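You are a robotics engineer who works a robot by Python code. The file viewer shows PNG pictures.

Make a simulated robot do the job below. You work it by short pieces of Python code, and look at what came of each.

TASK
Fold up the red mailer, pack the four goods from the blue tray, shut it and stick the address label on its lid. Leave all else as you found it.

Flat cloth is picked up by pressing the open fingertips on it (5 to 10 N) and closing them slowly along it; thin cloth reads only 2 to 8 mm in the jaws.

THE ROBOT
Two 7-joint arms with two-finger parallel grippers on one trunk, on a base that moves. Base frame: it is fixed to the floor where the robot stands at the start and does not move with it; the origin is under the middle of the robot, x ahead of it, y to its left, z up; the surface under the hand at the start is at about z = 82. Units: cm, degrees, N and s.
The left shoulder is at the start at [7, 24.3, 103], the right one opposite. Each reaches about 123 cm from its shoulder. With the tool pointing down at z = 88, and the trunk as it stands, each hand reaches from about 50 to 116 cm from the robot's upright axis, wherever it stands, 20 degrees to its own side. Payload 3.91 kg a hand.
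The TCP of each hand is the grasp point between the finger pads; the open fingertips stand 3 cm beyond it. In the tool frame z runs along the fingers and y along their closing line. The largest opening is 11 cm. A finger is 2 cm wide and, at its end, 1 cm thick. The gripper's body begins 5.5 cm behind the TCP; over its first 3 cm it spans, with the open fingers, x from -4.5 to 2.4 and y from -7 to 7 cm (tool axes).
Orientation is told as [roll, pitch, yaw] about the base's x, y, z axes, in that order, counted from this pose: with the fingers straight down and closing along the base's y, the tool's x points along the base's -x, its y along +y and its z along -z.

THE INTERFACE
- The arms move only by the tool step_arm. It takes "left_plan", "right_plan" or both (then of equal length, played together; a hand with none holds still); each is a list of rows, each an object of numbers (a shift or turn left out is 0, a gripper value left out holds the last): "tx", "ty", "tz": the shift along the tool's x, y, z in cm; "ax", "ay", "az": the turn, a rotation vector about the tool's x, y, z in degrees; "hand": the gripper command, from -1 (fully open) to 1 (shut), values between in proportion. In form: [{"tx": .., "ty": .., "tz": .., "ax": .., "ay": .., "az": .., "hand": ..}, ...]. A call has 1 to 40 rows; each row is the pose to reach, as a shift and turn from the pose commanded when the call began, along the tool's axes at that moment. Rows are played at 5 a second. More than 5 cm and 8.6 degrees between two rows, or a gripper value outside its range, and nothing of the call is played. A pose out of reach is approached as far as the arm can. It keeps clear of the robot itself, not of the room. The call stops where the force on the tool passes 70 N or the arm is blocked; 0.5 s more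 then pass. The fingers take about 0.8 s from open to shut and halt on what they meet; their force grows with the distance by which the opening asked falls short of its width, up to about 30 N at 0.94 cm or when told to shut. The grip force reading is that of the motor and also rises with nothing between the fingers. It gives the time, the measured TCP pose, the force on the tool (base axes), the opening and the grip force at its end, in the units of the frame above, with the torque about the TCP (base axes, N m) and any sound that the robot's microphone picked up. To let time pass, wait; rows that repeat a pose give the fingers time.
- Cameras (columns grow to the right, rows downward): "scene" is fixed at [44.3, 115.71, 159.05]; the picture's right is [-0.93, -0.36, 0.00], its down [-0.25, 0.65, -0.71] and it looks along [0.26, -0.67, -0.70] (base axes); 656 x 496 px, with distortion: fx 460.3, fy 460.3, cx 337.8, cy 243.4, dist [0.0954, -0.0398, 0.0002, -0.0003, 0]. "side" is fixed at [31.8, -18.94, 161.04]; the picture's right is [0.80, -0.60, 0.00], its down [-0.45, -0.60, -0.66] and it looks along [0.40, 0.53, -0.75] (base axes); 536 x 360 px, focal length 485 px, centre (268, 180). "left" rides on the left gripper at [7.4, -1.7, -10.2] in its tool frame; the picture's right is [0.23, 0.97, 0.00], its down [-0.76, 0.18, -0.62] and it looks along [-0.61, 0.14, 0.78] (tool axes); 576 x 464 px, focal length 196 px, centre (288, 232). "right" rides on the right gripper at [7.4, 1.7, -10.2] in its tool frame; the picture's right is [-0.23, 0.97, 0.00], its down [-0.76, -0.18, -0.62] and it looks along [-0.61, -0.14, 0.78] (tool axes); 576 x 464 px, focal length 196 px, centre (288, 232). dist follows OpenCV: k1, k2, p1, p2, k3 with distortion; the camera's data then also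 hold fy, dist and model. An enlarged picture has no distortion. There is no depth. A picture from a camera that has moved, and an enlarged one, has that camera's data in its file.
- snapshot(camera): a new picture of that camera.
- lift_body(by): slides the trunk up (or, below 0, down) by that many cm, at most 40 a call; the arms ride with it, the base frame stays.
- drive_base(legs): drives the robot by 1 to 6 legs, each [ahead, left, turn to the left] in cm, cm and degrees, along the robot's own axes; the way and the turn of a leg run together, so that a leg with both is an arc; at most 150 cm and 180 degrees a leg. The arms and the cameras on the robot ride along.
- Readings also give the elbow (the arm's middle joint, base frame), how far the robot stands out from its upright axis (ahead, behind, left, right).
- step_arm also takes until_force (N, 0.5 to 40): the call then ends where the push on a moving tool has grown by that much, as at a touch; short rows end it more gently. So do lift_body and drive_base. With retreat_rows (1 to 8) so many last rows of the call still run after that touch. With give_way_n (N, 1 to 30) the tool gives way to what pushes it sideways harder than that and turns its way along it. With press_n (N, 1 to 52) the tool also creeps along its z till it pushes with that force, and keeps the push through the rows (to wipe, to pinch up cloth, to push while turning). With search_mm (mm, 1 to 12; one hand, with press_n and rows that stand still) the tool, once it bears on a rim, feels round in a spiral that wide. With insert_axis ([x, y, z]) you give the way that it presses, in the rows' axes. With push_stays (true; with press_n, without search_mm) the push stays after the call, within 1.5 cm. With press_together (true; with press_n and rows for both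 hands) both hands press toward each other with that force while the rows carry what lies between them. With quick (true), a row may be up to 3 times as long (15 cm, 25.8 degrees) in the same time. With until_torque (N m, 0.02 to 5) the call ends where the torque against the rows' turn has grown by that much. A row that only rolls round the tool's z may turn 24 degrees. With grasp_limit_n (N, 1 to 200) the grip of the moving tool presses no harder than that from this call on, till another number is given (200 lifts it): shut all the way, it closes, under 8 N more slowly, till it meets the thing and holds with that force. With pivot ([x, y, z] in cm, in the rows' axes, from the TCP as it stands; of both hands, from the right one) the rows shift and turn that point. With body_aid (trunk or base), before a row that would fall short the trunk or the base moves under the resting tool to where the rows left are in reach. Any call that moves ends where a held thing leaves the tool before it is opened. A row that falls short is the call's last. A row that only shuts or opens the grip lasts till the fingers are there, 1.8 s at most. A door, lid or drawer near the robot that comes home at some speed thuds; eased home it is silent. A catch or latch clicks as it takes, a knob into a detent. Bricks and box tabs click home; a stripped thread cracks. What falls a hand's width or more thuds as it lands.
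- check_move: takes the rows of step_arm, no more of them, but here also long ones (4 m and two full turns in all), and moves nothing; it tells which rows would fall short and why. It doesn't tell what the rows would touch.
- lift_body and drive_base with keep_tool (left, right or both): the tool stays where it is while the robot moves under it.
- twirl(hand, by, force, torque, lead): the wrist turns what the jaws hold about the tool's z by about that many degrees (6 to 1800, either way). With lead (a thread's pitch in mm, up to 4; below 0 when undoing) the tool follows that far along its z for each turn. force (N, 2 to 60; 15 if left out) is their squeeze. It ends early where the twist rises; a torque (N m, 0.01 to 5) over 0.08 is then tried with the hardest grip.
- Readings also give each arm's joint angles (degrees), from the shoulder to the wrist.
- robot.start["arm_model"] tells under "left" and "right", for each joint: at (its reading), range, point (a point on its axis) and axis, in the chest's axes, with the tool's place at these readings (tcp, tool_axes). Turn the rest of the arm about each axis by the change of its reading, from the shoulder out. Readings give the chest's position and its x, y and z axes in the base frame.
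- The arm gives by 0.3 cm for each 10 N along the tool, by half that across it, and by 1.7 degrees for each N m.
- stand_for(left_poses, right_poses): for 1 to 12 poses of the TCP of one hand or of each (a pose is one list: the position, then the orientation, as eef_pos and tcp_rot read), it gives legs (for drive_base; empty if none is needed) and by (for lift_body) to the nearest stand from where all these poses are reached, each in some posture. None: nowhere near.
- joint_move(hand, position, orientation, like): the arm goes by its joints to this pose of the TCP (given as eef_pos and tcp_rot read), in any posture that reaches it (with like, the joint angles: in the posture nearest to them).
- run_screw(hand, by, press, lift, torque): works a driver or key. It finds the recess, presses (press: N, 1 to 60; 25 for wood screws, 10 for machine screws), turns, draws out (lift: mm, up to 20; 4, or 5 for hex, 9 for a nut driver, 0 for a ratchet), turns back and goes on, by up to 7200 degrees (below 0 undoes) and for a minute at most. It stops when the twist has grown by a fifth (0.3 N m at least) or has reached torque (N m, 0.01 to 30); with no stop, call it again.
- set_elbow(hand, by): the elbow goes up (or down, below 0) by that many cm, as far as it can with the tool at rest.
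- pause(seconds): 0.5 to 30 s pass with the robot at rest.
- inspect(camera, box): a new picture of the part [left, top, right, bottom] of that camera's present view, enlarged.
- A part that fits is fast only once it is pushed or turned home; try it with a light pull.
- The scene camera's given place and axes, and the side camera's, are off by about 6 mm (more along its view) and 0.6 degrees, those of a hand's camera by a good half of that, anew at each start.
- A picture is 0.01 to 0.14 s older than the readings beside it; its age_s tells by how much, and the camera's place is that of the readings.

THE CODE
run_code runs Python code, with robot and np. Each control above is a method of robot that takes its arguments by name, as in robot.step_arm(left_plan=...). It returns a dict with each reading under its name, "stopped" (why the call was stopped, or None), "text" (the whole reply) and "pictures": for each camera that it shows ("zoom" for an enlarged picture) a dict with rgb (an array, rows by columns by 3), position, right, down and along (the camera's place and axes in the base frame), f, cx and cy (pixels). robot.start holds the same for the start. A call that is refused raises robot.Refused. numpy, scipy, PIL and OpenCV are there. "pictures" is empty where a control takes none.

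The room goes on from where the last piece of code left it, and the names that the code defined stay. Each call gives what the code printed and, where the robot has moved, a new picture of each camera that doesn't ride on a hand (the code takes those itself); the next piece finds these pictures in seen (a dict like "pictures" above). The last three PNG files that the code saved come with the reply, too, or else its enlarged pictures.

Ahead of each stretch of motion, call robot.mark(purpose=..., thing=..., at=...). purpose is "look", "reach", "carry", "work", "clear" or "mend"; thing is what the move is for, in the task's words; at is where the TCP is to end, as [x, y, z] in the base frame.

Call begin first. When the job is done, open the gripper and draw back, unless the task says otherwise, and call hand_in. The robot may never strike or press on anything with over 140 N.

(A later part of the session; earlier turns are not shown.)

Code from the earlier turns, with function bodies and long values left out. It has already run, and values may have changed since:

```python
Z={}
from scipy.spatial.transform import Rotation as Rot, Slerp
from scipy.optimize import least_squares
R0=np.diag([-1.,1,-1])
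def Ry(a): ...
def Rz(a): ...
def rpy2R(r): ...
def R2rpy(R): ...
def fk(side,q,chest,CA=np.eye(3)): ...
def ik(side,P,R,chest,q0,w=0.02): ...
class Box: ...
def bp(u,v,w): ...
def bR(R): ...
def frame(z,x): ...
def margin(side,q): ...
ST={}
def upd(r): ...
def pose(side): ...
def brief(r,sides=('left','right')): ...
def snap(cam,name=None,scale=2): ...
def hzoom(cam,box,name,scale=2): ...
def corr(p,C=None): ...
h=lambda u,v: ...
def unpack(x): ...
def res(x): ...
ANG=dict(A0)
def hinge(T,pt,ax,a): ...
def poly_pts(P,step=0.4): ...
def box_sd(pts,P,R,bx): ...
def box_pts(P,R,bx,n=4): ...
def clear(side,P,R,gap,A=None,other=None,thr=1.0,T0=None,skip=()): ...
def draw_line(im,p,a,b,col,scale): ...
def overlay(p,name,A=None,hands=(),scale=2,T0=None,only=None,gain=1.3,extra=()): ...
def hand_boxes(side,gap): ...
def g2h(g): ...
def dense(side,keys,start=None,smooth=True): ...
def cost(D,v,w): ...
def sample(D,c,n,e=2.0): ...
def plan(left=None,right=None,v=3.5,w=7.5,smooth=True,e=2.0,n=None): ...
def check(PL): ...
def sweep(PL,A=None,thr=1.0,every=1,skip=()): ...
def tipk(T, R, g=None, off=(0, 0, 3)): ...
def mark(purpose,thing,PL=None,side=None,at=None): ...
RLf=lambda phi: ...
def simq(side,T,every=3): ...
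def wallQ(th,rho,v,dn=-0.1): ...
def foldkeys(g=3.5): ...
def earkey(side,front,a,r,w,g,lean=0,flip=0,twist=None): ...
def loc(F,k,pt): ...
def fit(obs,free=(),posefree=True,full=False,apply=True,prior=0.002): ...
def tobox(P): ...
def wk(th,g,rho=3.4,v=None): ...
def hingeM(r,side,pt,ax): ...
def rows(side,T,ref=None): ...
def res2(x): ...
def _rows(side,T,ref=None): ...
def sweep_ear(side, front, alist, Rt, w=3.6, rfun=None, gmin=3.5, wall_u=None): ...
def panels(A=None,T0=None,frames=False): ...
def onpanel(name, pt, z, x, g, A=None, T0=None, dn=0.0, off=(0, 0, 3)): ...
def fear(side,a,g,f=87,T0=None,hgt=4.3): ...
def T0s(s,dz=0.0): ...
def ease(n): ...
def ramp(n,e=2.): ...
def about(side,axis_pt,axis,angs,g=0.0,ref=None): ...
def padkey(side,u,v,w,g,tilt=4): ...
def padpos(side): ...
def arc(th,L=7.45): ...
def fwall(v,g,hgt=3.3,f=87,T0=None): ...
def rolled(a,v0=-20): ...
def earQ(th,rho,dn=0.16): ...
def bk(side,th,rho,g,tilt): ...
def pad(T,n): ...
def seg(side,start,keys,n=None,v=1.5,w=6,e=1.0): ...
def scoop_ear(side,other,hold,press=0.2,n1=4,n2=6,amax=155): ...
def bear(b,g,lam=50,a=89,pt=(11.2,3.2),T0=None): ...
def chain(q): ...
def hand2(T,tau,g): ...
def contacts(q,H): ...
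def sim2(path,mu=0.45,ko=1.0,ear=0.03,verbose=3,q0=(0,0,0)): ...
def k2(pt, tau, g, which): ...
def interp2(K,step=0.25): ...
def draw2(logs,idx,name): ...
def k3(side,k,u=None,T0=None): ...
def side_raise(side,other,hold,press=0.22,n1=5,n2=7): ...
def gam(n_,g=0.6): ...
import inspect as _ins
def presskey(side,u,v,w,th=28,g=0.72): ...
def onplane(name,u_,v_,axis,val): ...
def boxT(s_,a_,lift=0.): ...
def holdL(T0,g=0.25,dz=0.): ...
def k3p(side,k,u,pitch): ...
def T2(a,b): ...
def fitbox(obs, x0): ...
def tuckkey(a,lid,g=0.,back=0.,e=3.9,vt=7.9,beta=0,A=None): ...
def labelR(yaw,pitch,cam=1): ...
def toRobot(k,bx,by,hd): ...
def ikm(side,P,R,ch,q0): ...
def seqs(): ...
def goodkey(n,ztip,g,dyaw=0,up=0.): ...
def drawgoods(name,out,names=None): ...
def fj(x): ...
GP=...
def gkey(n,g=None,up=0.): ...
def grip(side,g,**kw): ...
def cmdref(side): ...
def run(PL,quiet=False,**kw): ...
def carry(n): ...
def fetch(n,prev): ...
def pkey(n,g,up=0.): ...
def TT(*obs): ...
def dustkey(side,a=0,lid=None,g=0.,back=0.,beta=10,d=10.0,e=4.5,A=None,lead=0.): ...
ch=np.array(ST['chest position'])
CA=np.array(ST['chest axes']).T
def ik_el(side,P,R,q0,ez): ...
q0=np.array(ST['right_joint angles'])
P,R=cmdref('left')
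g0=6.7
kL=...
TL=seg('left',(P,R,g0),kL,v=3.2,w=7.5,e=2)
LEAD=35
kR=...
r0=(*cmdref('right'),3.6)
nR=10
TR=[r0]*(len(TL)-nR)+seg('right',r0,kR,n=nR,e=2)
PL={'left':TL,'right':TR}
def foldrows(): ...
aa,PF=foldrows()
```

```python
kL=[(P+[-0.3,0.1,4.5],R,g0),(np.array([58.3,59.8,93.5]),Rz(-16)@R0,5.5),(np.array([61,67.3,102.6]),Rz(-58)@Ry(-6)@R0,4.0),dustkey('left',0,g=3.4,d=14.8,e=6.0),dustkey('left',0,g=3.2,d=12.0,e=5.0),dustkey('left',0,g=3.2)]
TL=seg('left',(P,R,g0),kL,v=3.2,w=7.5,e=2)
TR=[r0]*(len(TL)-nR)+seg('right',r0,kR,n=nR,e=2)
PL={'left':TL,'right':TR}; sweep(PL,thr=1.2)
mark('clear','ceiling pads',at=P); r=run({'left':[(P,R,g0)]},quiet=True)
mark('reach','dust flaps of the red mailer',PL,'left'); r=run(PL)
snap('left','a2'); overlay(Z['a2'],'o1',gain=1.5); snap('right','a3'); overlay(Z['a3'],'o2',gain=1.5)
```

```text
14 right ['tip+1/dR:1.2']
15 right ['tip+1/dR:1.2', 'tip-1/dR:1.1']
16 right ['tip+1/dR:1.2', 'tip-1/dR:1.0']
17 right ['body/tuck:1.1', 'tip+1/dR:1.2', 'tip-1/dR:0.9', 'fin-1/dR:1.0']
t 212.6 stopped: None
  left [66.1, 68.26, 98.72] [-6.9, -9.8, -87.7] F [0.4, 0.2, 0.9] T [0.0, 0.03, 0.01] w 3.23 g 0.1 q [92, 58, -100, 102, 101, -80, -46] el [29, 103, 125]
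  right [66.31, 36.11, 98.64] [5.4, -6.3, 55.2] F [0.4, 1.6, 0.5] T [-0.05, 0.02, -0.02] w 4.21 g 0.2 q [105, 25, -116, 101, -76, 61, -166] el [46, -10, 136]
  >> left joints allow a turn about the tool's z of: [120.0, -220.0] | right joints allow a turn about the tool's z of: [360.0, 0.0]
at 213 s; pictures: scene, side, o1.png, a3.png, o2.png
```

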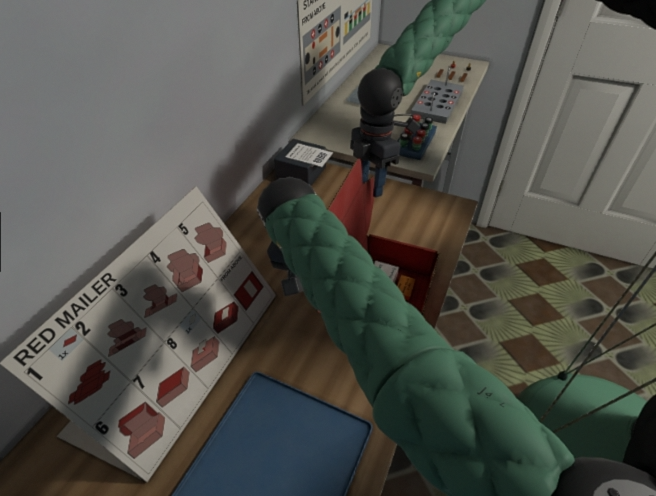

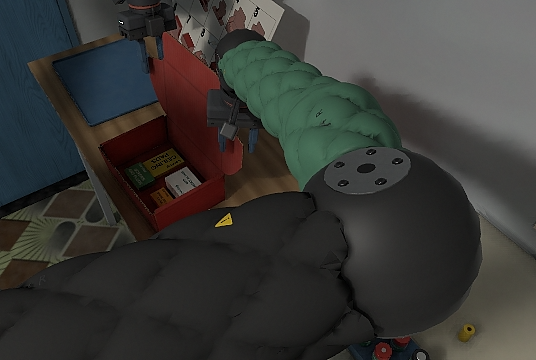

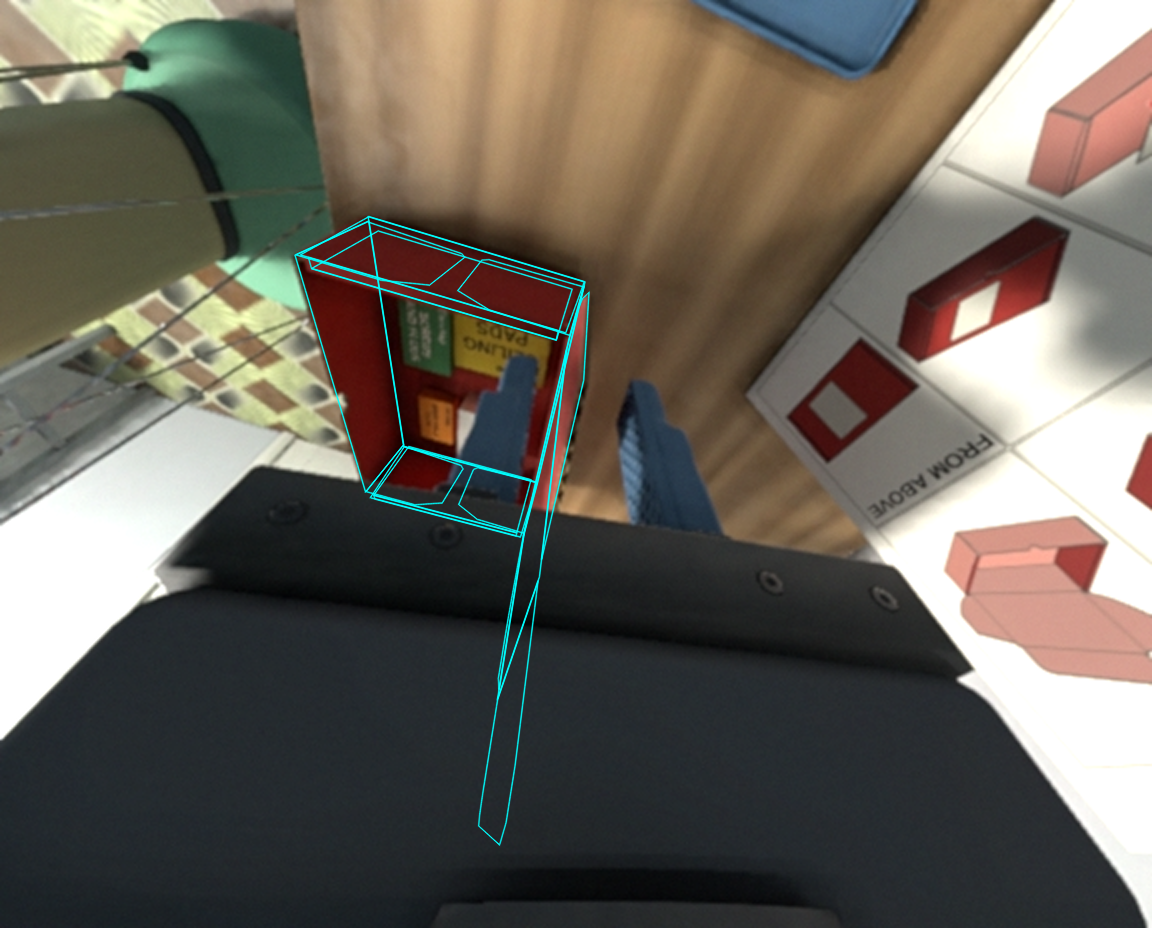

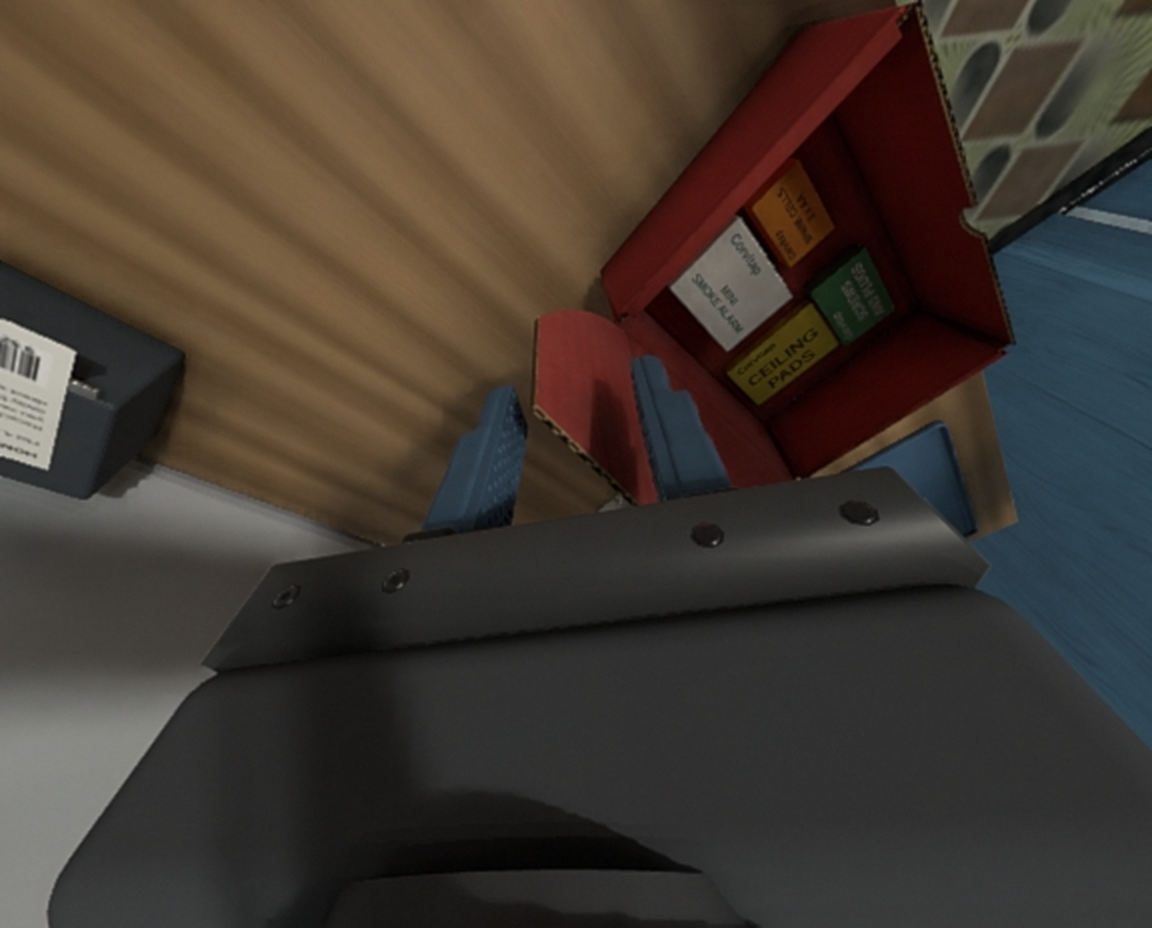

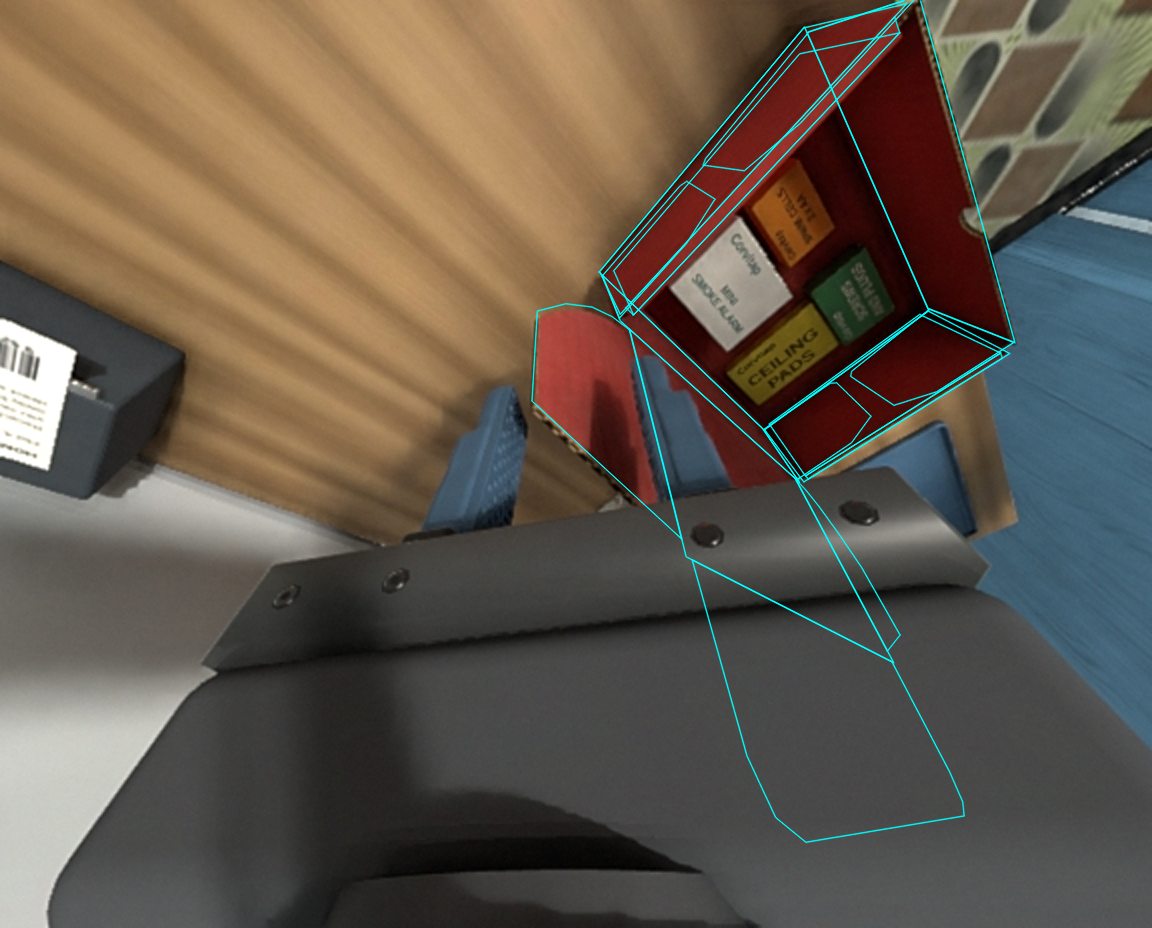

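```python
src=_ins.getsource(panels)
for a_,b_ in (('19.85','19.72'),('20.5','20.37'),('27.88','27.75'),('11.05','10.92'),('17.8','17.62'),('10.7','10.55'),('10.5)','10.35)')): src=src.replace(a_,b_)
exec(src); V=12.02; VE=11.72; DV=10.92
def dustkey(side,a=0,lid=None,g=0.,back=0.,beta=10,d=10.0,e=4.63,A=None,lead=0.):
    s=1 if side=='left' else -1; b_=np.radians(beta); n='dL' if s>0 else 'dR'
    z_=-np.array([np.cos(b_),s*np.sin(b_),0]); x_=np.array([-np.sin(b_),s*np.cos(b_),0])
    A={**(A or {}),n:a}
    if lid is not None: A['lid']=lid
    k=onpanel(n,(15.75+d,s*(DV+e)),z_,x_,g,A=A,off=(0,0,3+back))
    if lead:
        Rn=onpanel(n,(15.75+d,s*(DV+e)),z_,x_,g,A={**A,n:a+lead},off=(0,0,3+back))[1]
        k=(k[0]+(k[1]-Rn)@np.array([0,0,3+back]),Rn,g)
    return k
ANG.update(dL=0,dR=0)
aa=np.r_[4,10,17,24,30,36,43,50,57,64,71,78,85,91,95,97]
gR=[1.3,0.9,0.55,0.2]+[0.]*(len(aa)-4)
TL=[(*cmdref('left'),0.)]+[dustkey('left',a_) for a_ in aa]
TR=[(*cmdref('right'),1.9)]+[dustkey('right',a_,g=g_,lead=max(LEAD-a_,0)) for a_,g_ in zip(aa,gR)]
PL={'left':TL,'right':TR}; check(PL)
mark('work','dust flaps of the red mailer',PL,'left'); r=run(PL)
ANG.update(dL=97,dR=97)
snap('left','a2'); overlay(Z['a2'],'o1',gain=1.7); snap('right','a3'); overlay(Z['a3'],'o2',gain=1.7)
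hzoom('side',[90,20,270,245],'m2'); gam('m2',0.65)
```

```text
17 rows: every row is in reach
t 217.1 stopped: None
  left [61.05, 62.25, 99.37] [0.8, -3.5, 7.9] F [1.6, 1.9, 2.3] T [0.08, -0.59, 0.0] w 0.23 g 30.0 q [96, 57, -104, 116, 85, -80, 68] el [30, 102, 127]
  right [61.42, 41.61, 99.25] [-0.8, -3.7, -5.8] F [-0.5, -1.5, -0.8] T [0.0, 0.47, -0.02] w 0.2 g 30.0 q [112, 15, -122, 104, -79, 61, -93] el [47, -1, 142]
  >> left joints allow a turn about the tool's z of: [230.0, -100.0] | right joints allow a turn about the tool's z of: [280.0, -80.0]
at 217 s; pictures: scene, side, a3.png, o2.png, m2.png
```

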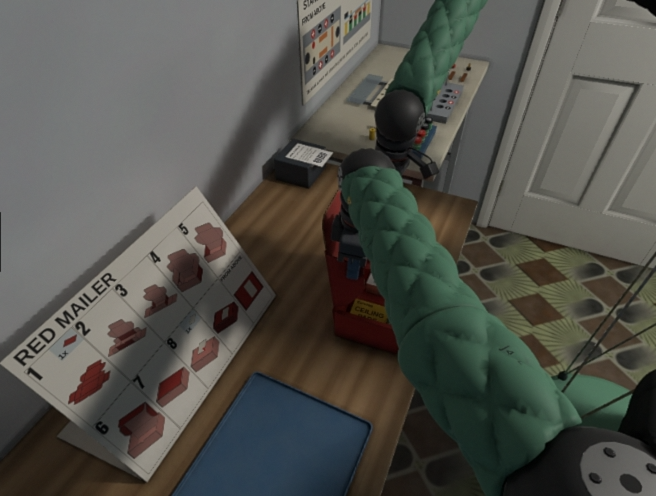

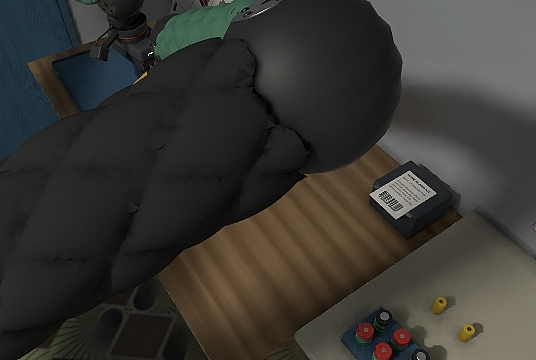

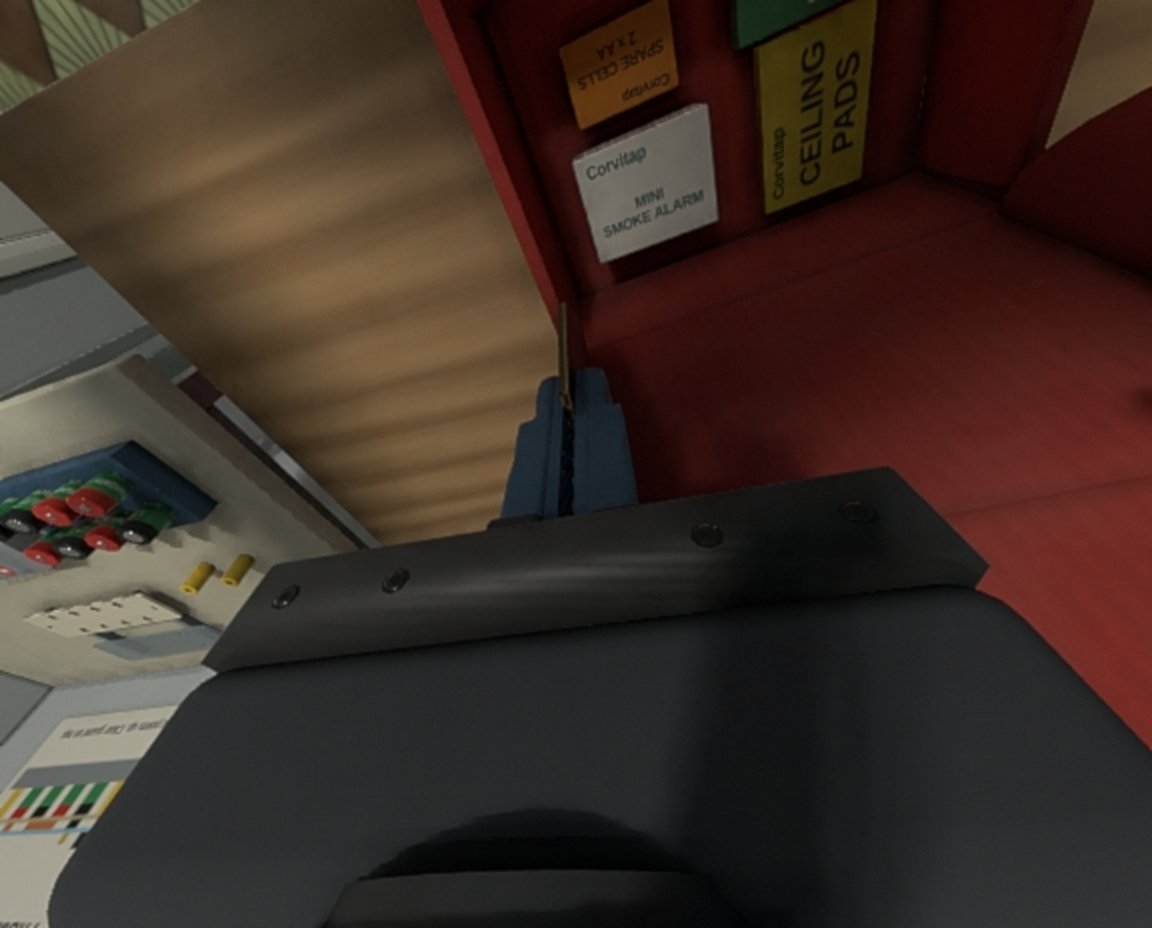

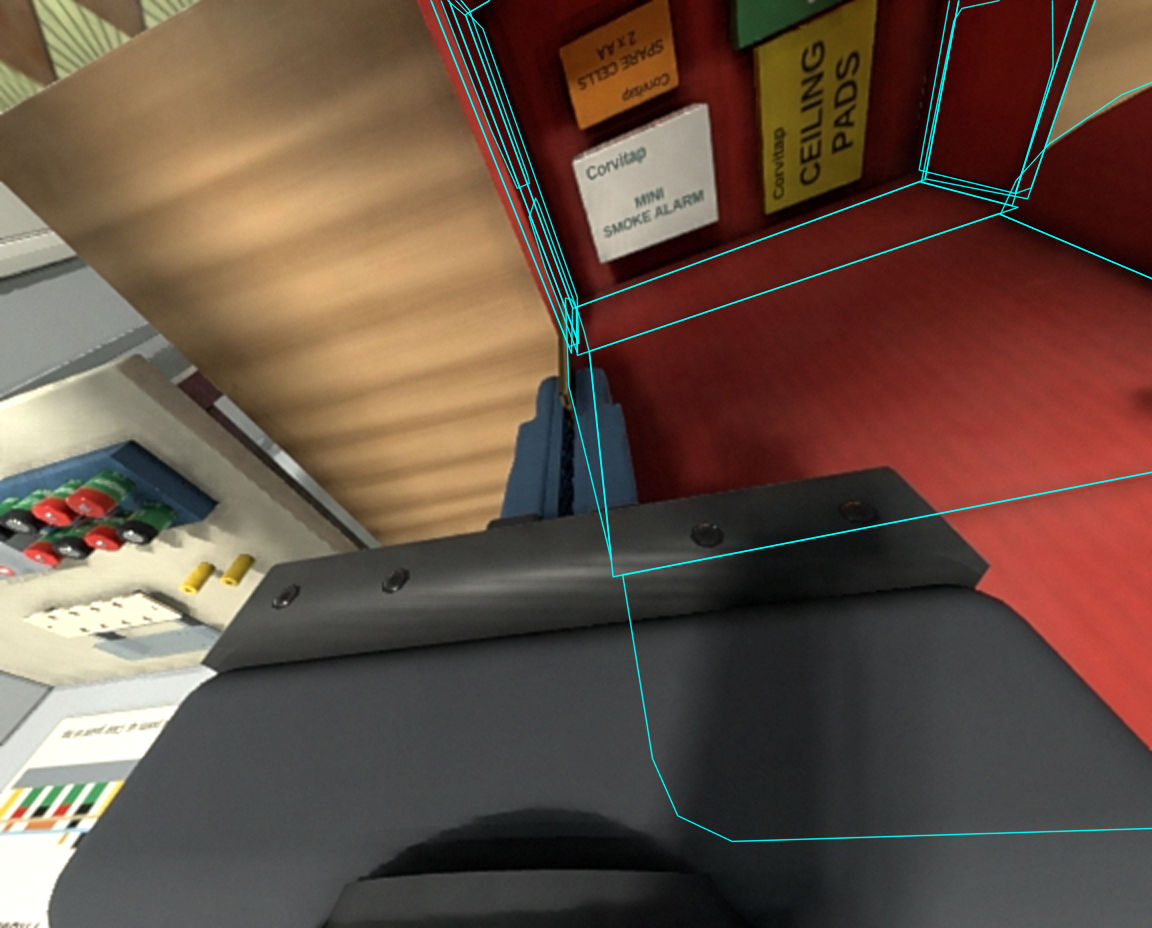

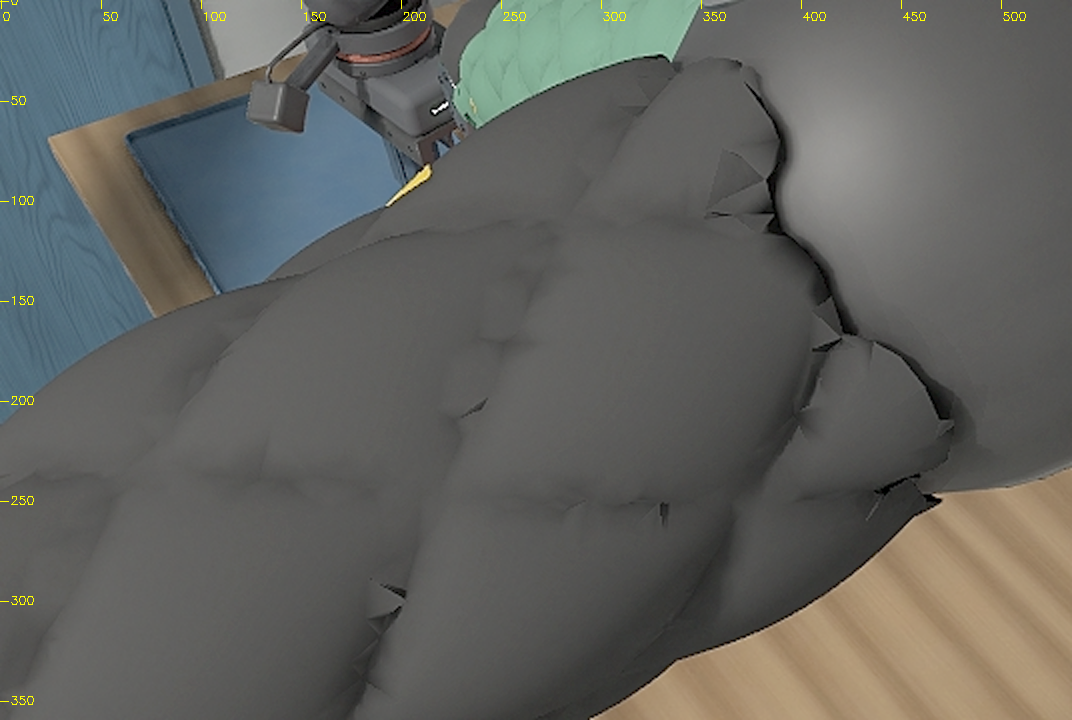

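```python
l0_=ANG['lid']; b0_=ANG['b']; n_=12; ss=ramp(n_,1.5)
As=[dict(b=b0_+(89.5-b0_)*min(1,s_*3),lid=l0_+(53-l0_)*s_) for s_ in ss]
PL={sd:[dustkey(sd,97,A=A_) for A_ in As] for sd in ('left','right')}
for i in (5,8,11):
    for sd in PL: print(i,sd,clear(sd,*PL[sd][i],A=As[i],thr=1.5,skip=('dL','dR')))
check(PL)
mark('work','lid of the red mailer',PL,'left'); r=run(PL)
ANG.update(As[-1])
snap('left','a2'); gam('a2',0.6); snap('right','a3'); overlay(Z['a3'],'o2',gain=1.7)
hzoom('scene',[300,150,480,370],'m1'); gam('m1',0.65)
```

```text
5 left ['body/tuck:1.0']
5 right ['body/tuck:1.0']
8 left ['body/tuck:1.0']
8 right ['body/tuck:1.0']
11 left ['body/tuck:1.0', 'tip+1/s1L:1.5', 'tip+1/s2L:1.5']
11 right ['body/tuck:1.0', 'tip-1/s1R:1.5', 'tip-1/s2R:1.5']
12 rows: every row is in reach
t 220.1 stopped: None
  left [51.0, 62.17, 89.74] [-11.7, -62.0, 15.5] F [0.1, 2.8, 2.7] T [-0.01, 0.24, 0.0] w 0.23 g 29.6 q [75, 66, -113, 138, -9, -75, 109] el [22, 106, 117]
  right [51.44, 41.49, 89.64] [12.0, -62.0, -14.0] F [0.6, -2.3, -0.6] T [-0.04, -0.31, -0.12] w 0.2 g 29.7 q [107, -2, -139, 125, -152, 90, -24] el [50, 14, 138]
  >> left joints allow a turn about the tool's z of: [300.0, -70.0] | right joints allow a turn about the tool's z of: [220.0, -160.0]
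  off left [-0.11  0.04  0.12] 0.3
at 220 s; pictures: scene, side, a3.png, o2.png, m1.png
```

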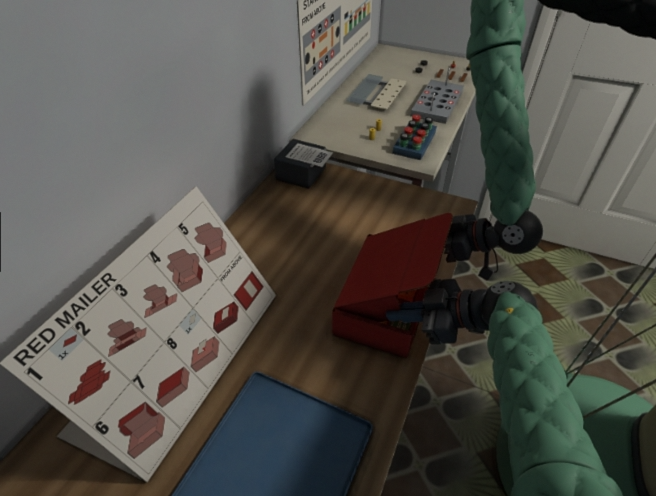

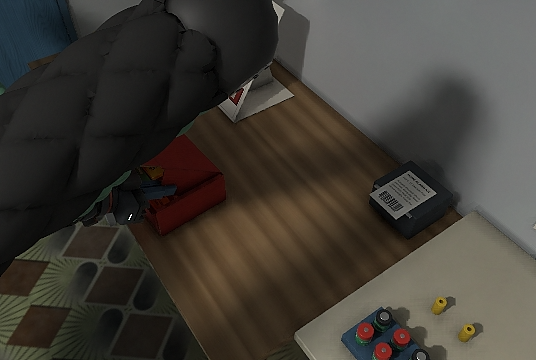

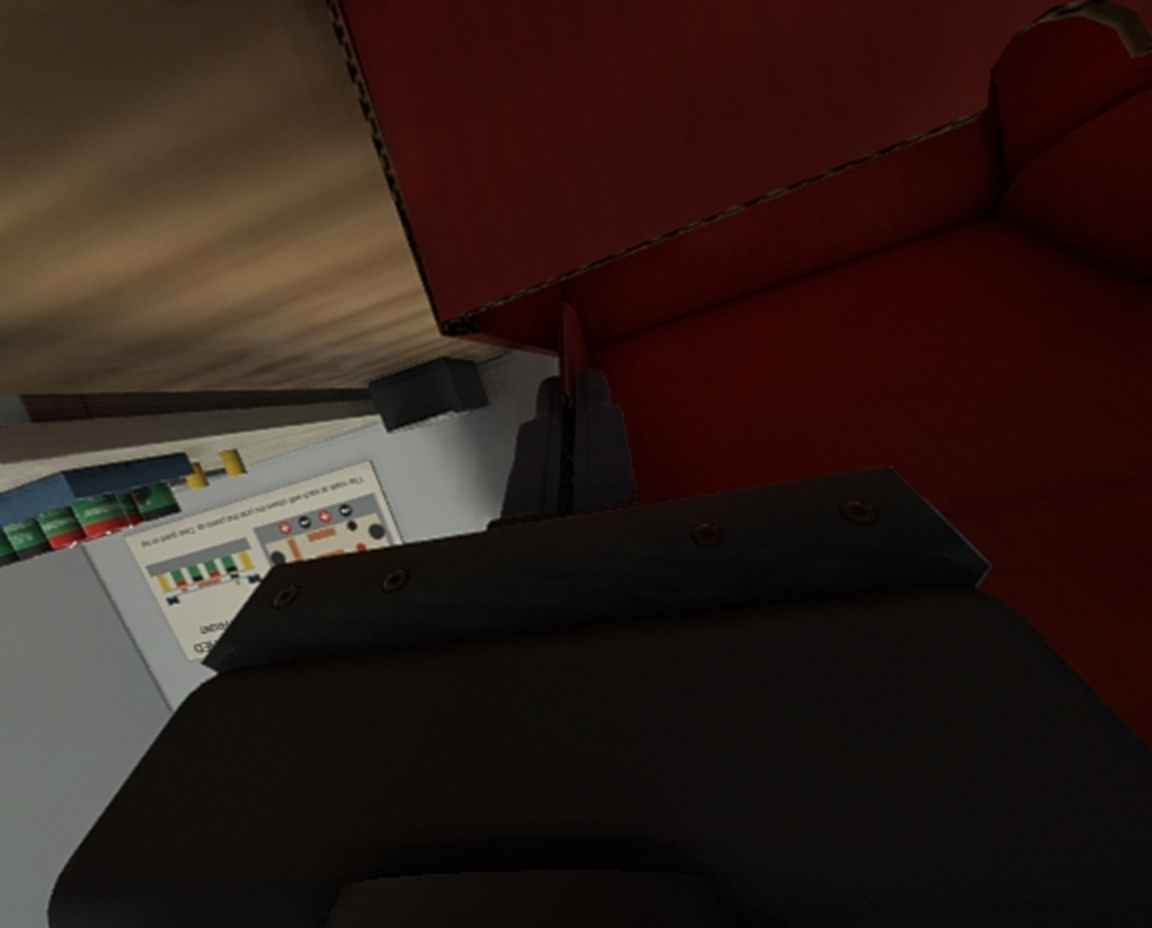

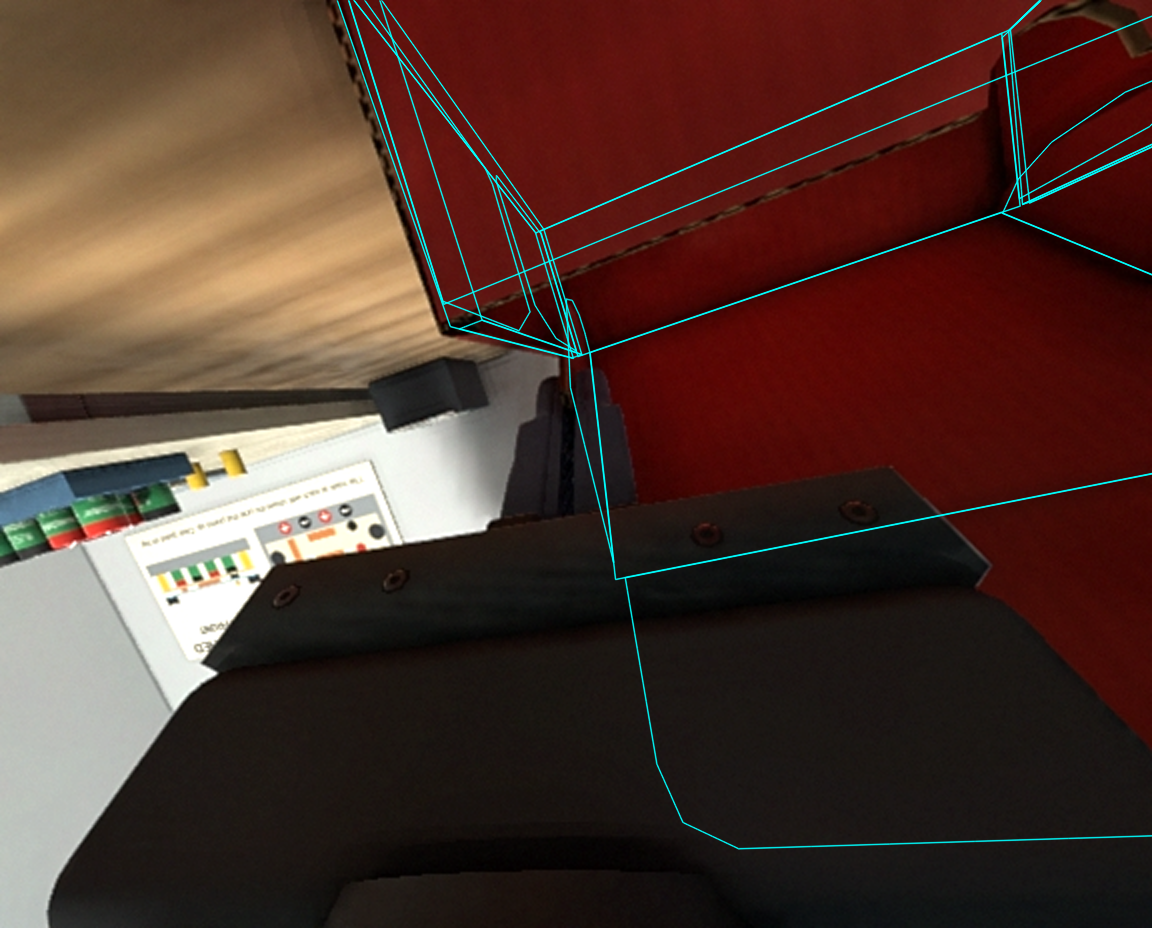

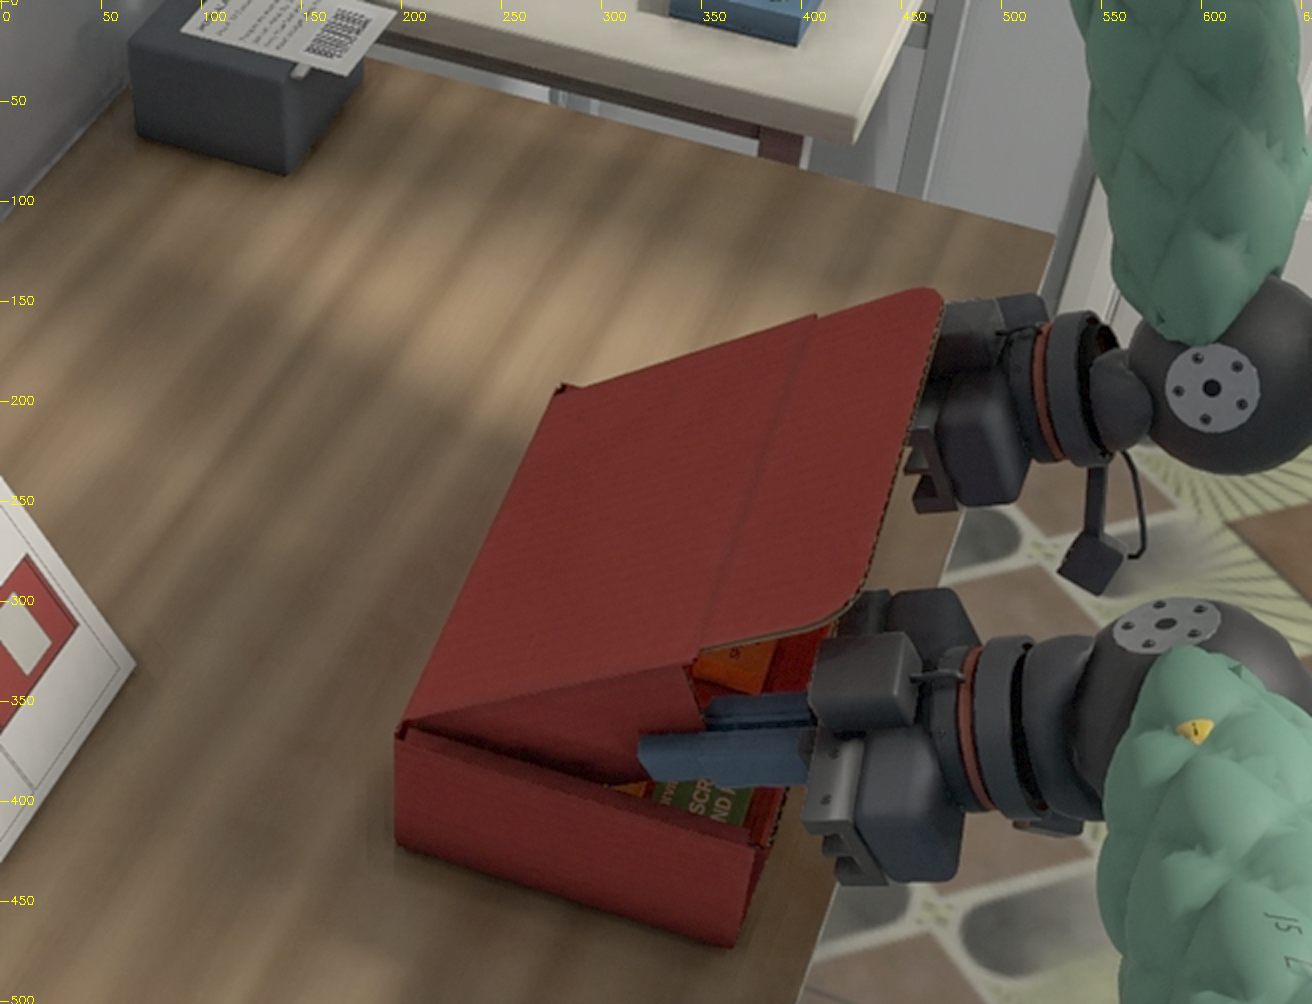

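```python
obs=[('m1',697,655,'lid',(31,DV)),('m1',817,315,'lid',(31,-DV)),('m1',412,722,'lid',(15.75,DV)),('m1',733,948,'base',(-8.05,12.12,-0.2)),('m1',397,843,'base',(8.05,12.12,-0.2)),('m1',768,845,'f',(-15.55,11.7)),
('m1',905,452,'tuck',(38.2,0),(38.2,1)),('m1',770,633,'tuck',(32,10.55),(36,10.4))]
fit(obs,free=('f','lid','tuck'),posefree=False)
overlay(Z['m1'],'o1',gain=1.7,only=('lid','tuck','dL','oL','f'),hands=('left',))
def tuckkey(a,lid=None,g=0.,back=0.,e=4.0,vt=8.5,A=None,du=0.):
    A={**(A or {}),'tuck':a}
    if lid is not None: A['lid']=lid
    return onpanel('tuck',(31+e,vt),np.array([0,-1.,0]),np.array([-1.,0,0]),g,A=A,off=(0,0,3+back),dn=du)
P,R=cmdref('left'); kt=tuckkey(ANG['tuck'],g=3.0,back=4.0); Rm=Slerp([0,1],Rot.from_matrix([R,kt[1]]))
def tipkey(tip,Rr,g): return (bp(*tip)-Rr@np.array([0,0,3.]),Rr,g)
t0_=tobox(P+R@[0,0,3]); t1_=tobox(P+R@[0,0,-1.1]); print(t0_.round(1),t1_.round(1),tobox(kt[0]+kt[1]@[0,0,3]).round(1))
kL=[(P-R[:,2]*2,R,1.8),tipkey(t1_+[0,0.3,0],R,1.8),tipkey(t1_+[-0.5,3.6,0.3],Rm(0.15).as_matrix(),2.0),tipkey(t1_+[-0.7,4.5,3.5],Rm(0.5).as_matrix(),2.6),tuckkey(ANG['tuck'],g=3.0,back=4.3),tuckkey(ANG['tuck'],g=3.0)]
TL=seg('left',(P,R,1.8),kL,v=2.2,w=7.8,e=1.5)
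PL={'left':TL}; sweep(PL,thr=0.9); check(PL)
TT_=[tuckkey(a_) for a_ in np.arange(0,103,8)]+[tuckkey(102,l_) for l_ in (56,60,64,68)]
simq('left',TL+TT_,4); check({'left':TL+TT_})
```

```text
pose [56.54 51.93 78.25] 1.01  {'f': np.float64(86.9), 'lid': np.float64(52.0), 'tuck': np.float64(2.1)} res mm [-2.5  2.2 -2.8  0.2 -3.2  1.3  2.1  2.4 -0.8  1.8 -0.4  1.9 -0.7 -1.5]
[-2.6 10.4 10. ] [-6.2 10.3 11.9] [-7.  12.5 19.4]
0 left ['tip+1/dL:0.9', 'tip-1/dL:0.9']
1 left ['tip-1/dL:0.8']
21 rows: every row is in reach
0 [  74.   65. -113.  138.   -9.  -74.  110.] 0.0 6 [ 22. 107. 117.]
4 [  73.   76. -117.  139.  -30.  -58.  108.] 0.02 5 [ 12. 111. 119.]
8 [  73.   83. -118.  132.  -74.  -36.  126.] 0.04 12 [  6. 112. 121.]
12 [  80.   84. -120.  123. -131.  -34.  164.] 0.04 8 [  6. 112. 122.]
16 [ 106.   75. -144.  114. -156.  -53.  172.] 0.02 0 [ 14. 111. 127.]
20 [ 105.   69. -142.  114. -158.  -54.  169.] 0.0 3 [ 19. 109. 128.]
24 [ 100.   70. -137.  114. -161.  -53.  148.] 0.01 3 [ 18. 109. 126.]
28 [  92.   70. -130.  112. -163.  -53.  116.] 0.01 1 [ 18. 109. 124.]
32 [  87.   69. -126.  110. -164.  -54.   84.] 0.01 0 [ 19. 109. 122.]
36 [  82.   68. -124.  107. -164.  -54.   56.] 0.01 0 [ 20. 108. 120.]
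37 [  81.   67. -123.  107. -164.  -55.   51.] 0.01 0 [ 20. 108. 120.]
38 rows: every row is in reach
at 220 s; pictures: scene, side, o1.png
```

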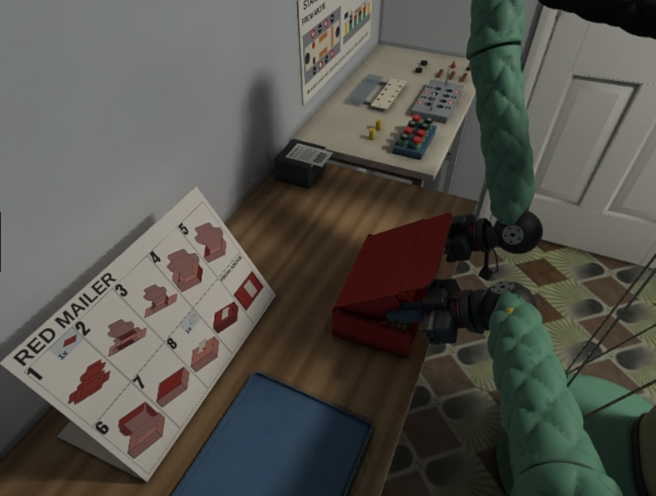

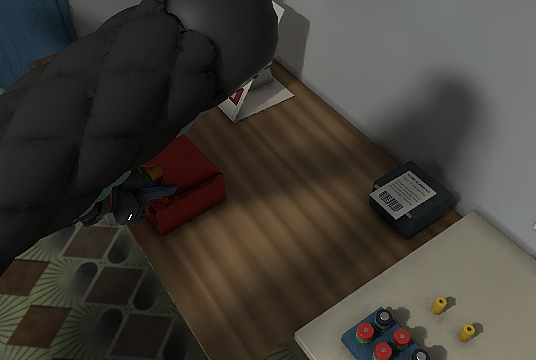

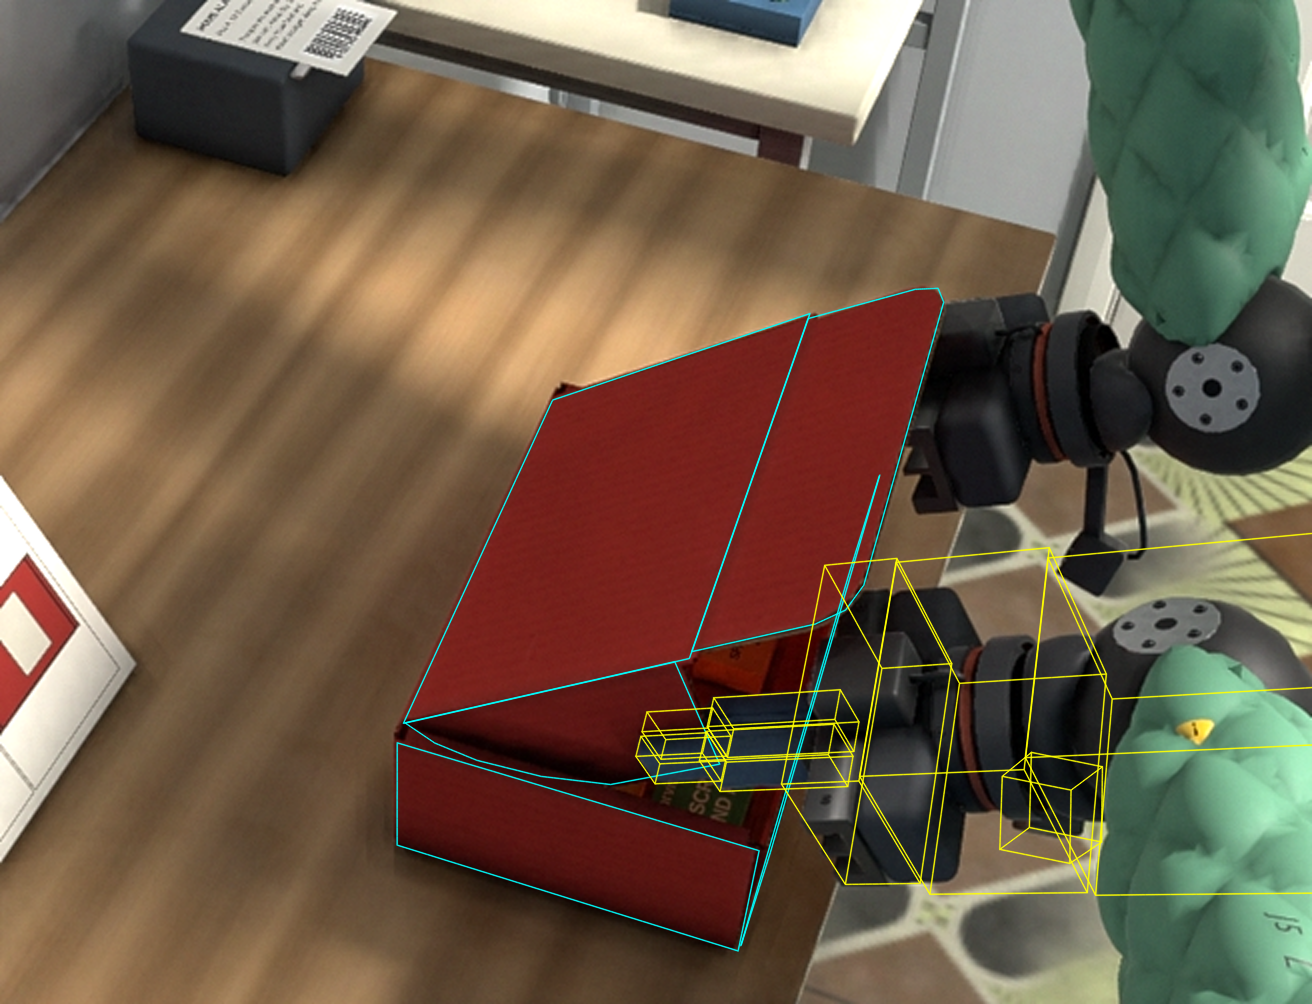

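```python
ch=np.array(ST['chest position']); CA=np.array(ST['chest axes']).T
for nm_,k_,q0 in (('start',tuckkey(0),[105,69,-142,114,-158,-54,169]),('mid',tuckkey(50),[92,70,-130,112,-163,-53,116]),('end',tuckkey(102,68),[81,67,-123,107,-164,-55,51])):
    print(nm_,[(ez,ik_el('left',k_[0],k_[1],np.array(q0,float),ez)[0][[2,4,5,6]].round(0).tolist()) for ez in (105,112,119,126,133)])
r_=robot.check_move(left_plan=rows('left',(TL+TT_)[::2])); print(r_.keys(), r_['text'])
```

```text
start [(105, [-37.0, -201.0, -53.0, 210.0]), (112, [-63.0, -189.0, -51.0, 199.0]), (119, [-102.0, -176.0, -51.0, 187.0]), (126, [-136.0, -162.0, -53.0, 175.0]), (133, [-156.0, -149.0, -57.0, 162.0])]
mid [(105, [-41.0, -199.0, -53.0, 156.0]), (112, [-69.0, -187.0, -51.0, 144.0]), (119, [-108.0, -173.0, -51.0, 131.0]), (126, [-140.0, -159.0, -54.0, 119.0]), (133, [-160.0, -145.0, -59.0, 106.0])]
end [(105, [-56.0, -194.0, -54.0, 78.0]), (112, [-88.0, -180.0, -53.0, 65.0]), (119, [-122.0, -165.0, -54.0, 52.0]), (126, [-148.0, -150.0, -59.0, 39.0]), (133, [-167.0, -133.0, -69.0, 25.0])]
dict_keys(['stopped', 'text', 'every row is in reach', 'pictures']) every row is in reach
at 220 s; pictures: scene, side
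```

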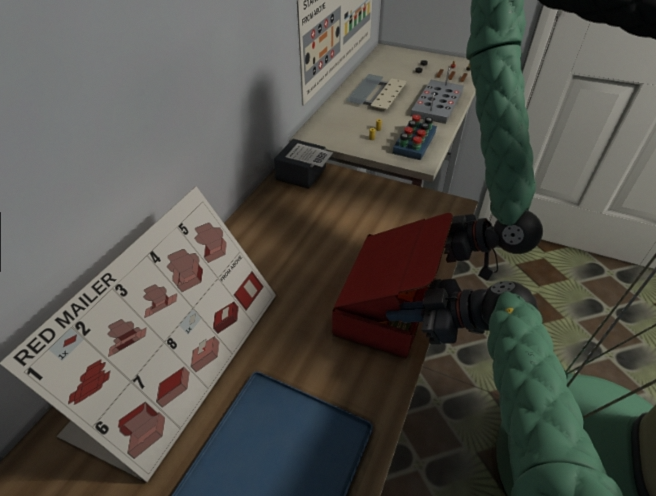

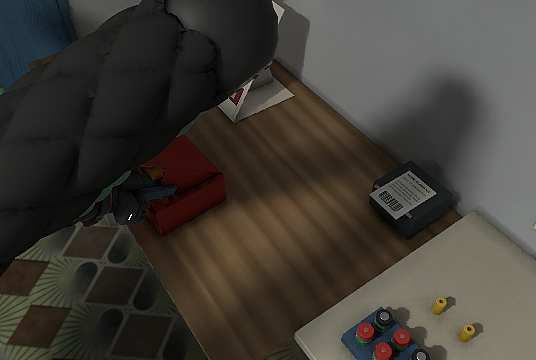

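```python
def tuckkey(a,lid=None,g=0.,back=0.,e=4.0,vt=8.5,A=None,du=0.,s=-1):
    A={**(A or {}),'tuck':a}
    if lid is not None: A['lid']=lid
    return onpanel('tuck',(31+LX+e,s*vt),np.array([0,-s*1.,0]),np.array([-1.,0,0]),g,A=A,off=(0,0,3+back),dn=du)
LX=0.
P,R=cmdref('right'); kt=tuckkey(ANG['tuck'],g=3.0,back=4.0); Rm=Slerp([0,1],Rot.from_matrix([R,kt[1]]))
t1_=tobox(P+R@[0,0,-1.3]); print(t1_.round(1),tobox(kt[0]+kt[1]@[0,0,3]).round(1))
kR=[(P-R[:,2]*2,R,1.8),tipkey(t1_+[0,-0.3,0],R,1.8),tipkey(t1_+[-0.5,-3.6,0.3],Rm(0.15).as_matrix(),2.0),tipkey(t1_+[-0.7,-4.5,3.5],Rm(0.5).as_matrix(),2.6),tuckkey(ANG['tuck'],g=3.0,back=4.3),tuckkey(ANG['tuck'],g=3.0)]
TR=seg('right',(P,R,1.8),kR,v=2.2,w=7.8,e=1.5)
PL={'right':TR}; sweep(PL,thr=0.9); check(PL)
TT_=[tuckkey(a_) for a_ in np.arange(0,103,8)]+[tuckkey(102,l_) for l_ in (56,60,64,68)]
simq('right',TR+TT_,4); check({'right':TR+TT_})
```

```text
[ -6.4 -10.3  12. ] [ -7.  -12.5  19.4]
0 right ['tip+1/dR:0.9']
1 right ['tip+1/dR:0.8']
21 rows: right hand would fall short: row 5, 6, 7, 8, 9, 10, 11, 12, 13, 14, 15, 16, 17, 18, 19, 20, 21 (row 5: joint 3, 5 at its end (1 is at the shoulder); short by 0.7 cm and 4.0 degrees; another posture of the arm reaches the last pose; with body_aid the robot looks for a place from which the rows are in reach)
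0 [ 106.   -2. -140.  125. -152.   89.  -25.] 0.0 7 [ 50.  15. 138.]
4 [ 109.   -4. -147.  133. -164.   96.  -24.] 1.54 0 [ 49.  16. 140.]
8 [ 116.  -12. -147.  136. -164.  100.  -34.] 12.78 0 [ 46.  23. 145.]
12 [ 127.  -23. -147.  140. -164.   97.  -41.] 22.5 0 [ 38.  33. 152.]
16 [ 132.  -23. -146.  140. -164.   87.  -64.] 32.83 0 [ 35.  33. 156.]
20 [ 135.  -23. -142.  137. -164.   74.  -79.] 34.34 0 [ 33.  34. 158.]
24 [ 134.  -23. -142.  136. -164.   74. -102.] 34.36 0 [ 34.  34. 157.]
28 [ 131.  -23. -143.  135. -164.   73. -136.] 34.65 0 [ 36.  34. 155.]
32 [ 129.  -23. -144.  132. -164.   71. -170.] 35.14 0 [ 37.  34. 154.]
36 [ 126.  -23. -147.  134. -164.   83. -172.] 37.03 0 [ 38.  33. 152.]
37 [ 126.  -23. -147.  134. -164.   85. -172.] 37.71 0 [ 39.  33. 151.]
38 rows: right hand would fall short: row 5, 6, 7, 8, 9, 10, 11, 12, 13, 14, 15, 16, 17, 18, 19, 20, 21, 22, 23, 24, 25, 26, 27, 28, 29, 30, 31, 32, 33, 34, 35, 36, 37, 38 (row 5: joint 3, 5 at its end (1 is at the shoulder); short by 0.7 cm and 4.0 degrees; another posture of the arm reaches the last pose; with body_aid the robot looks for a place from which the rows are in reach)
at 220 s; pictures: scene, side
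```

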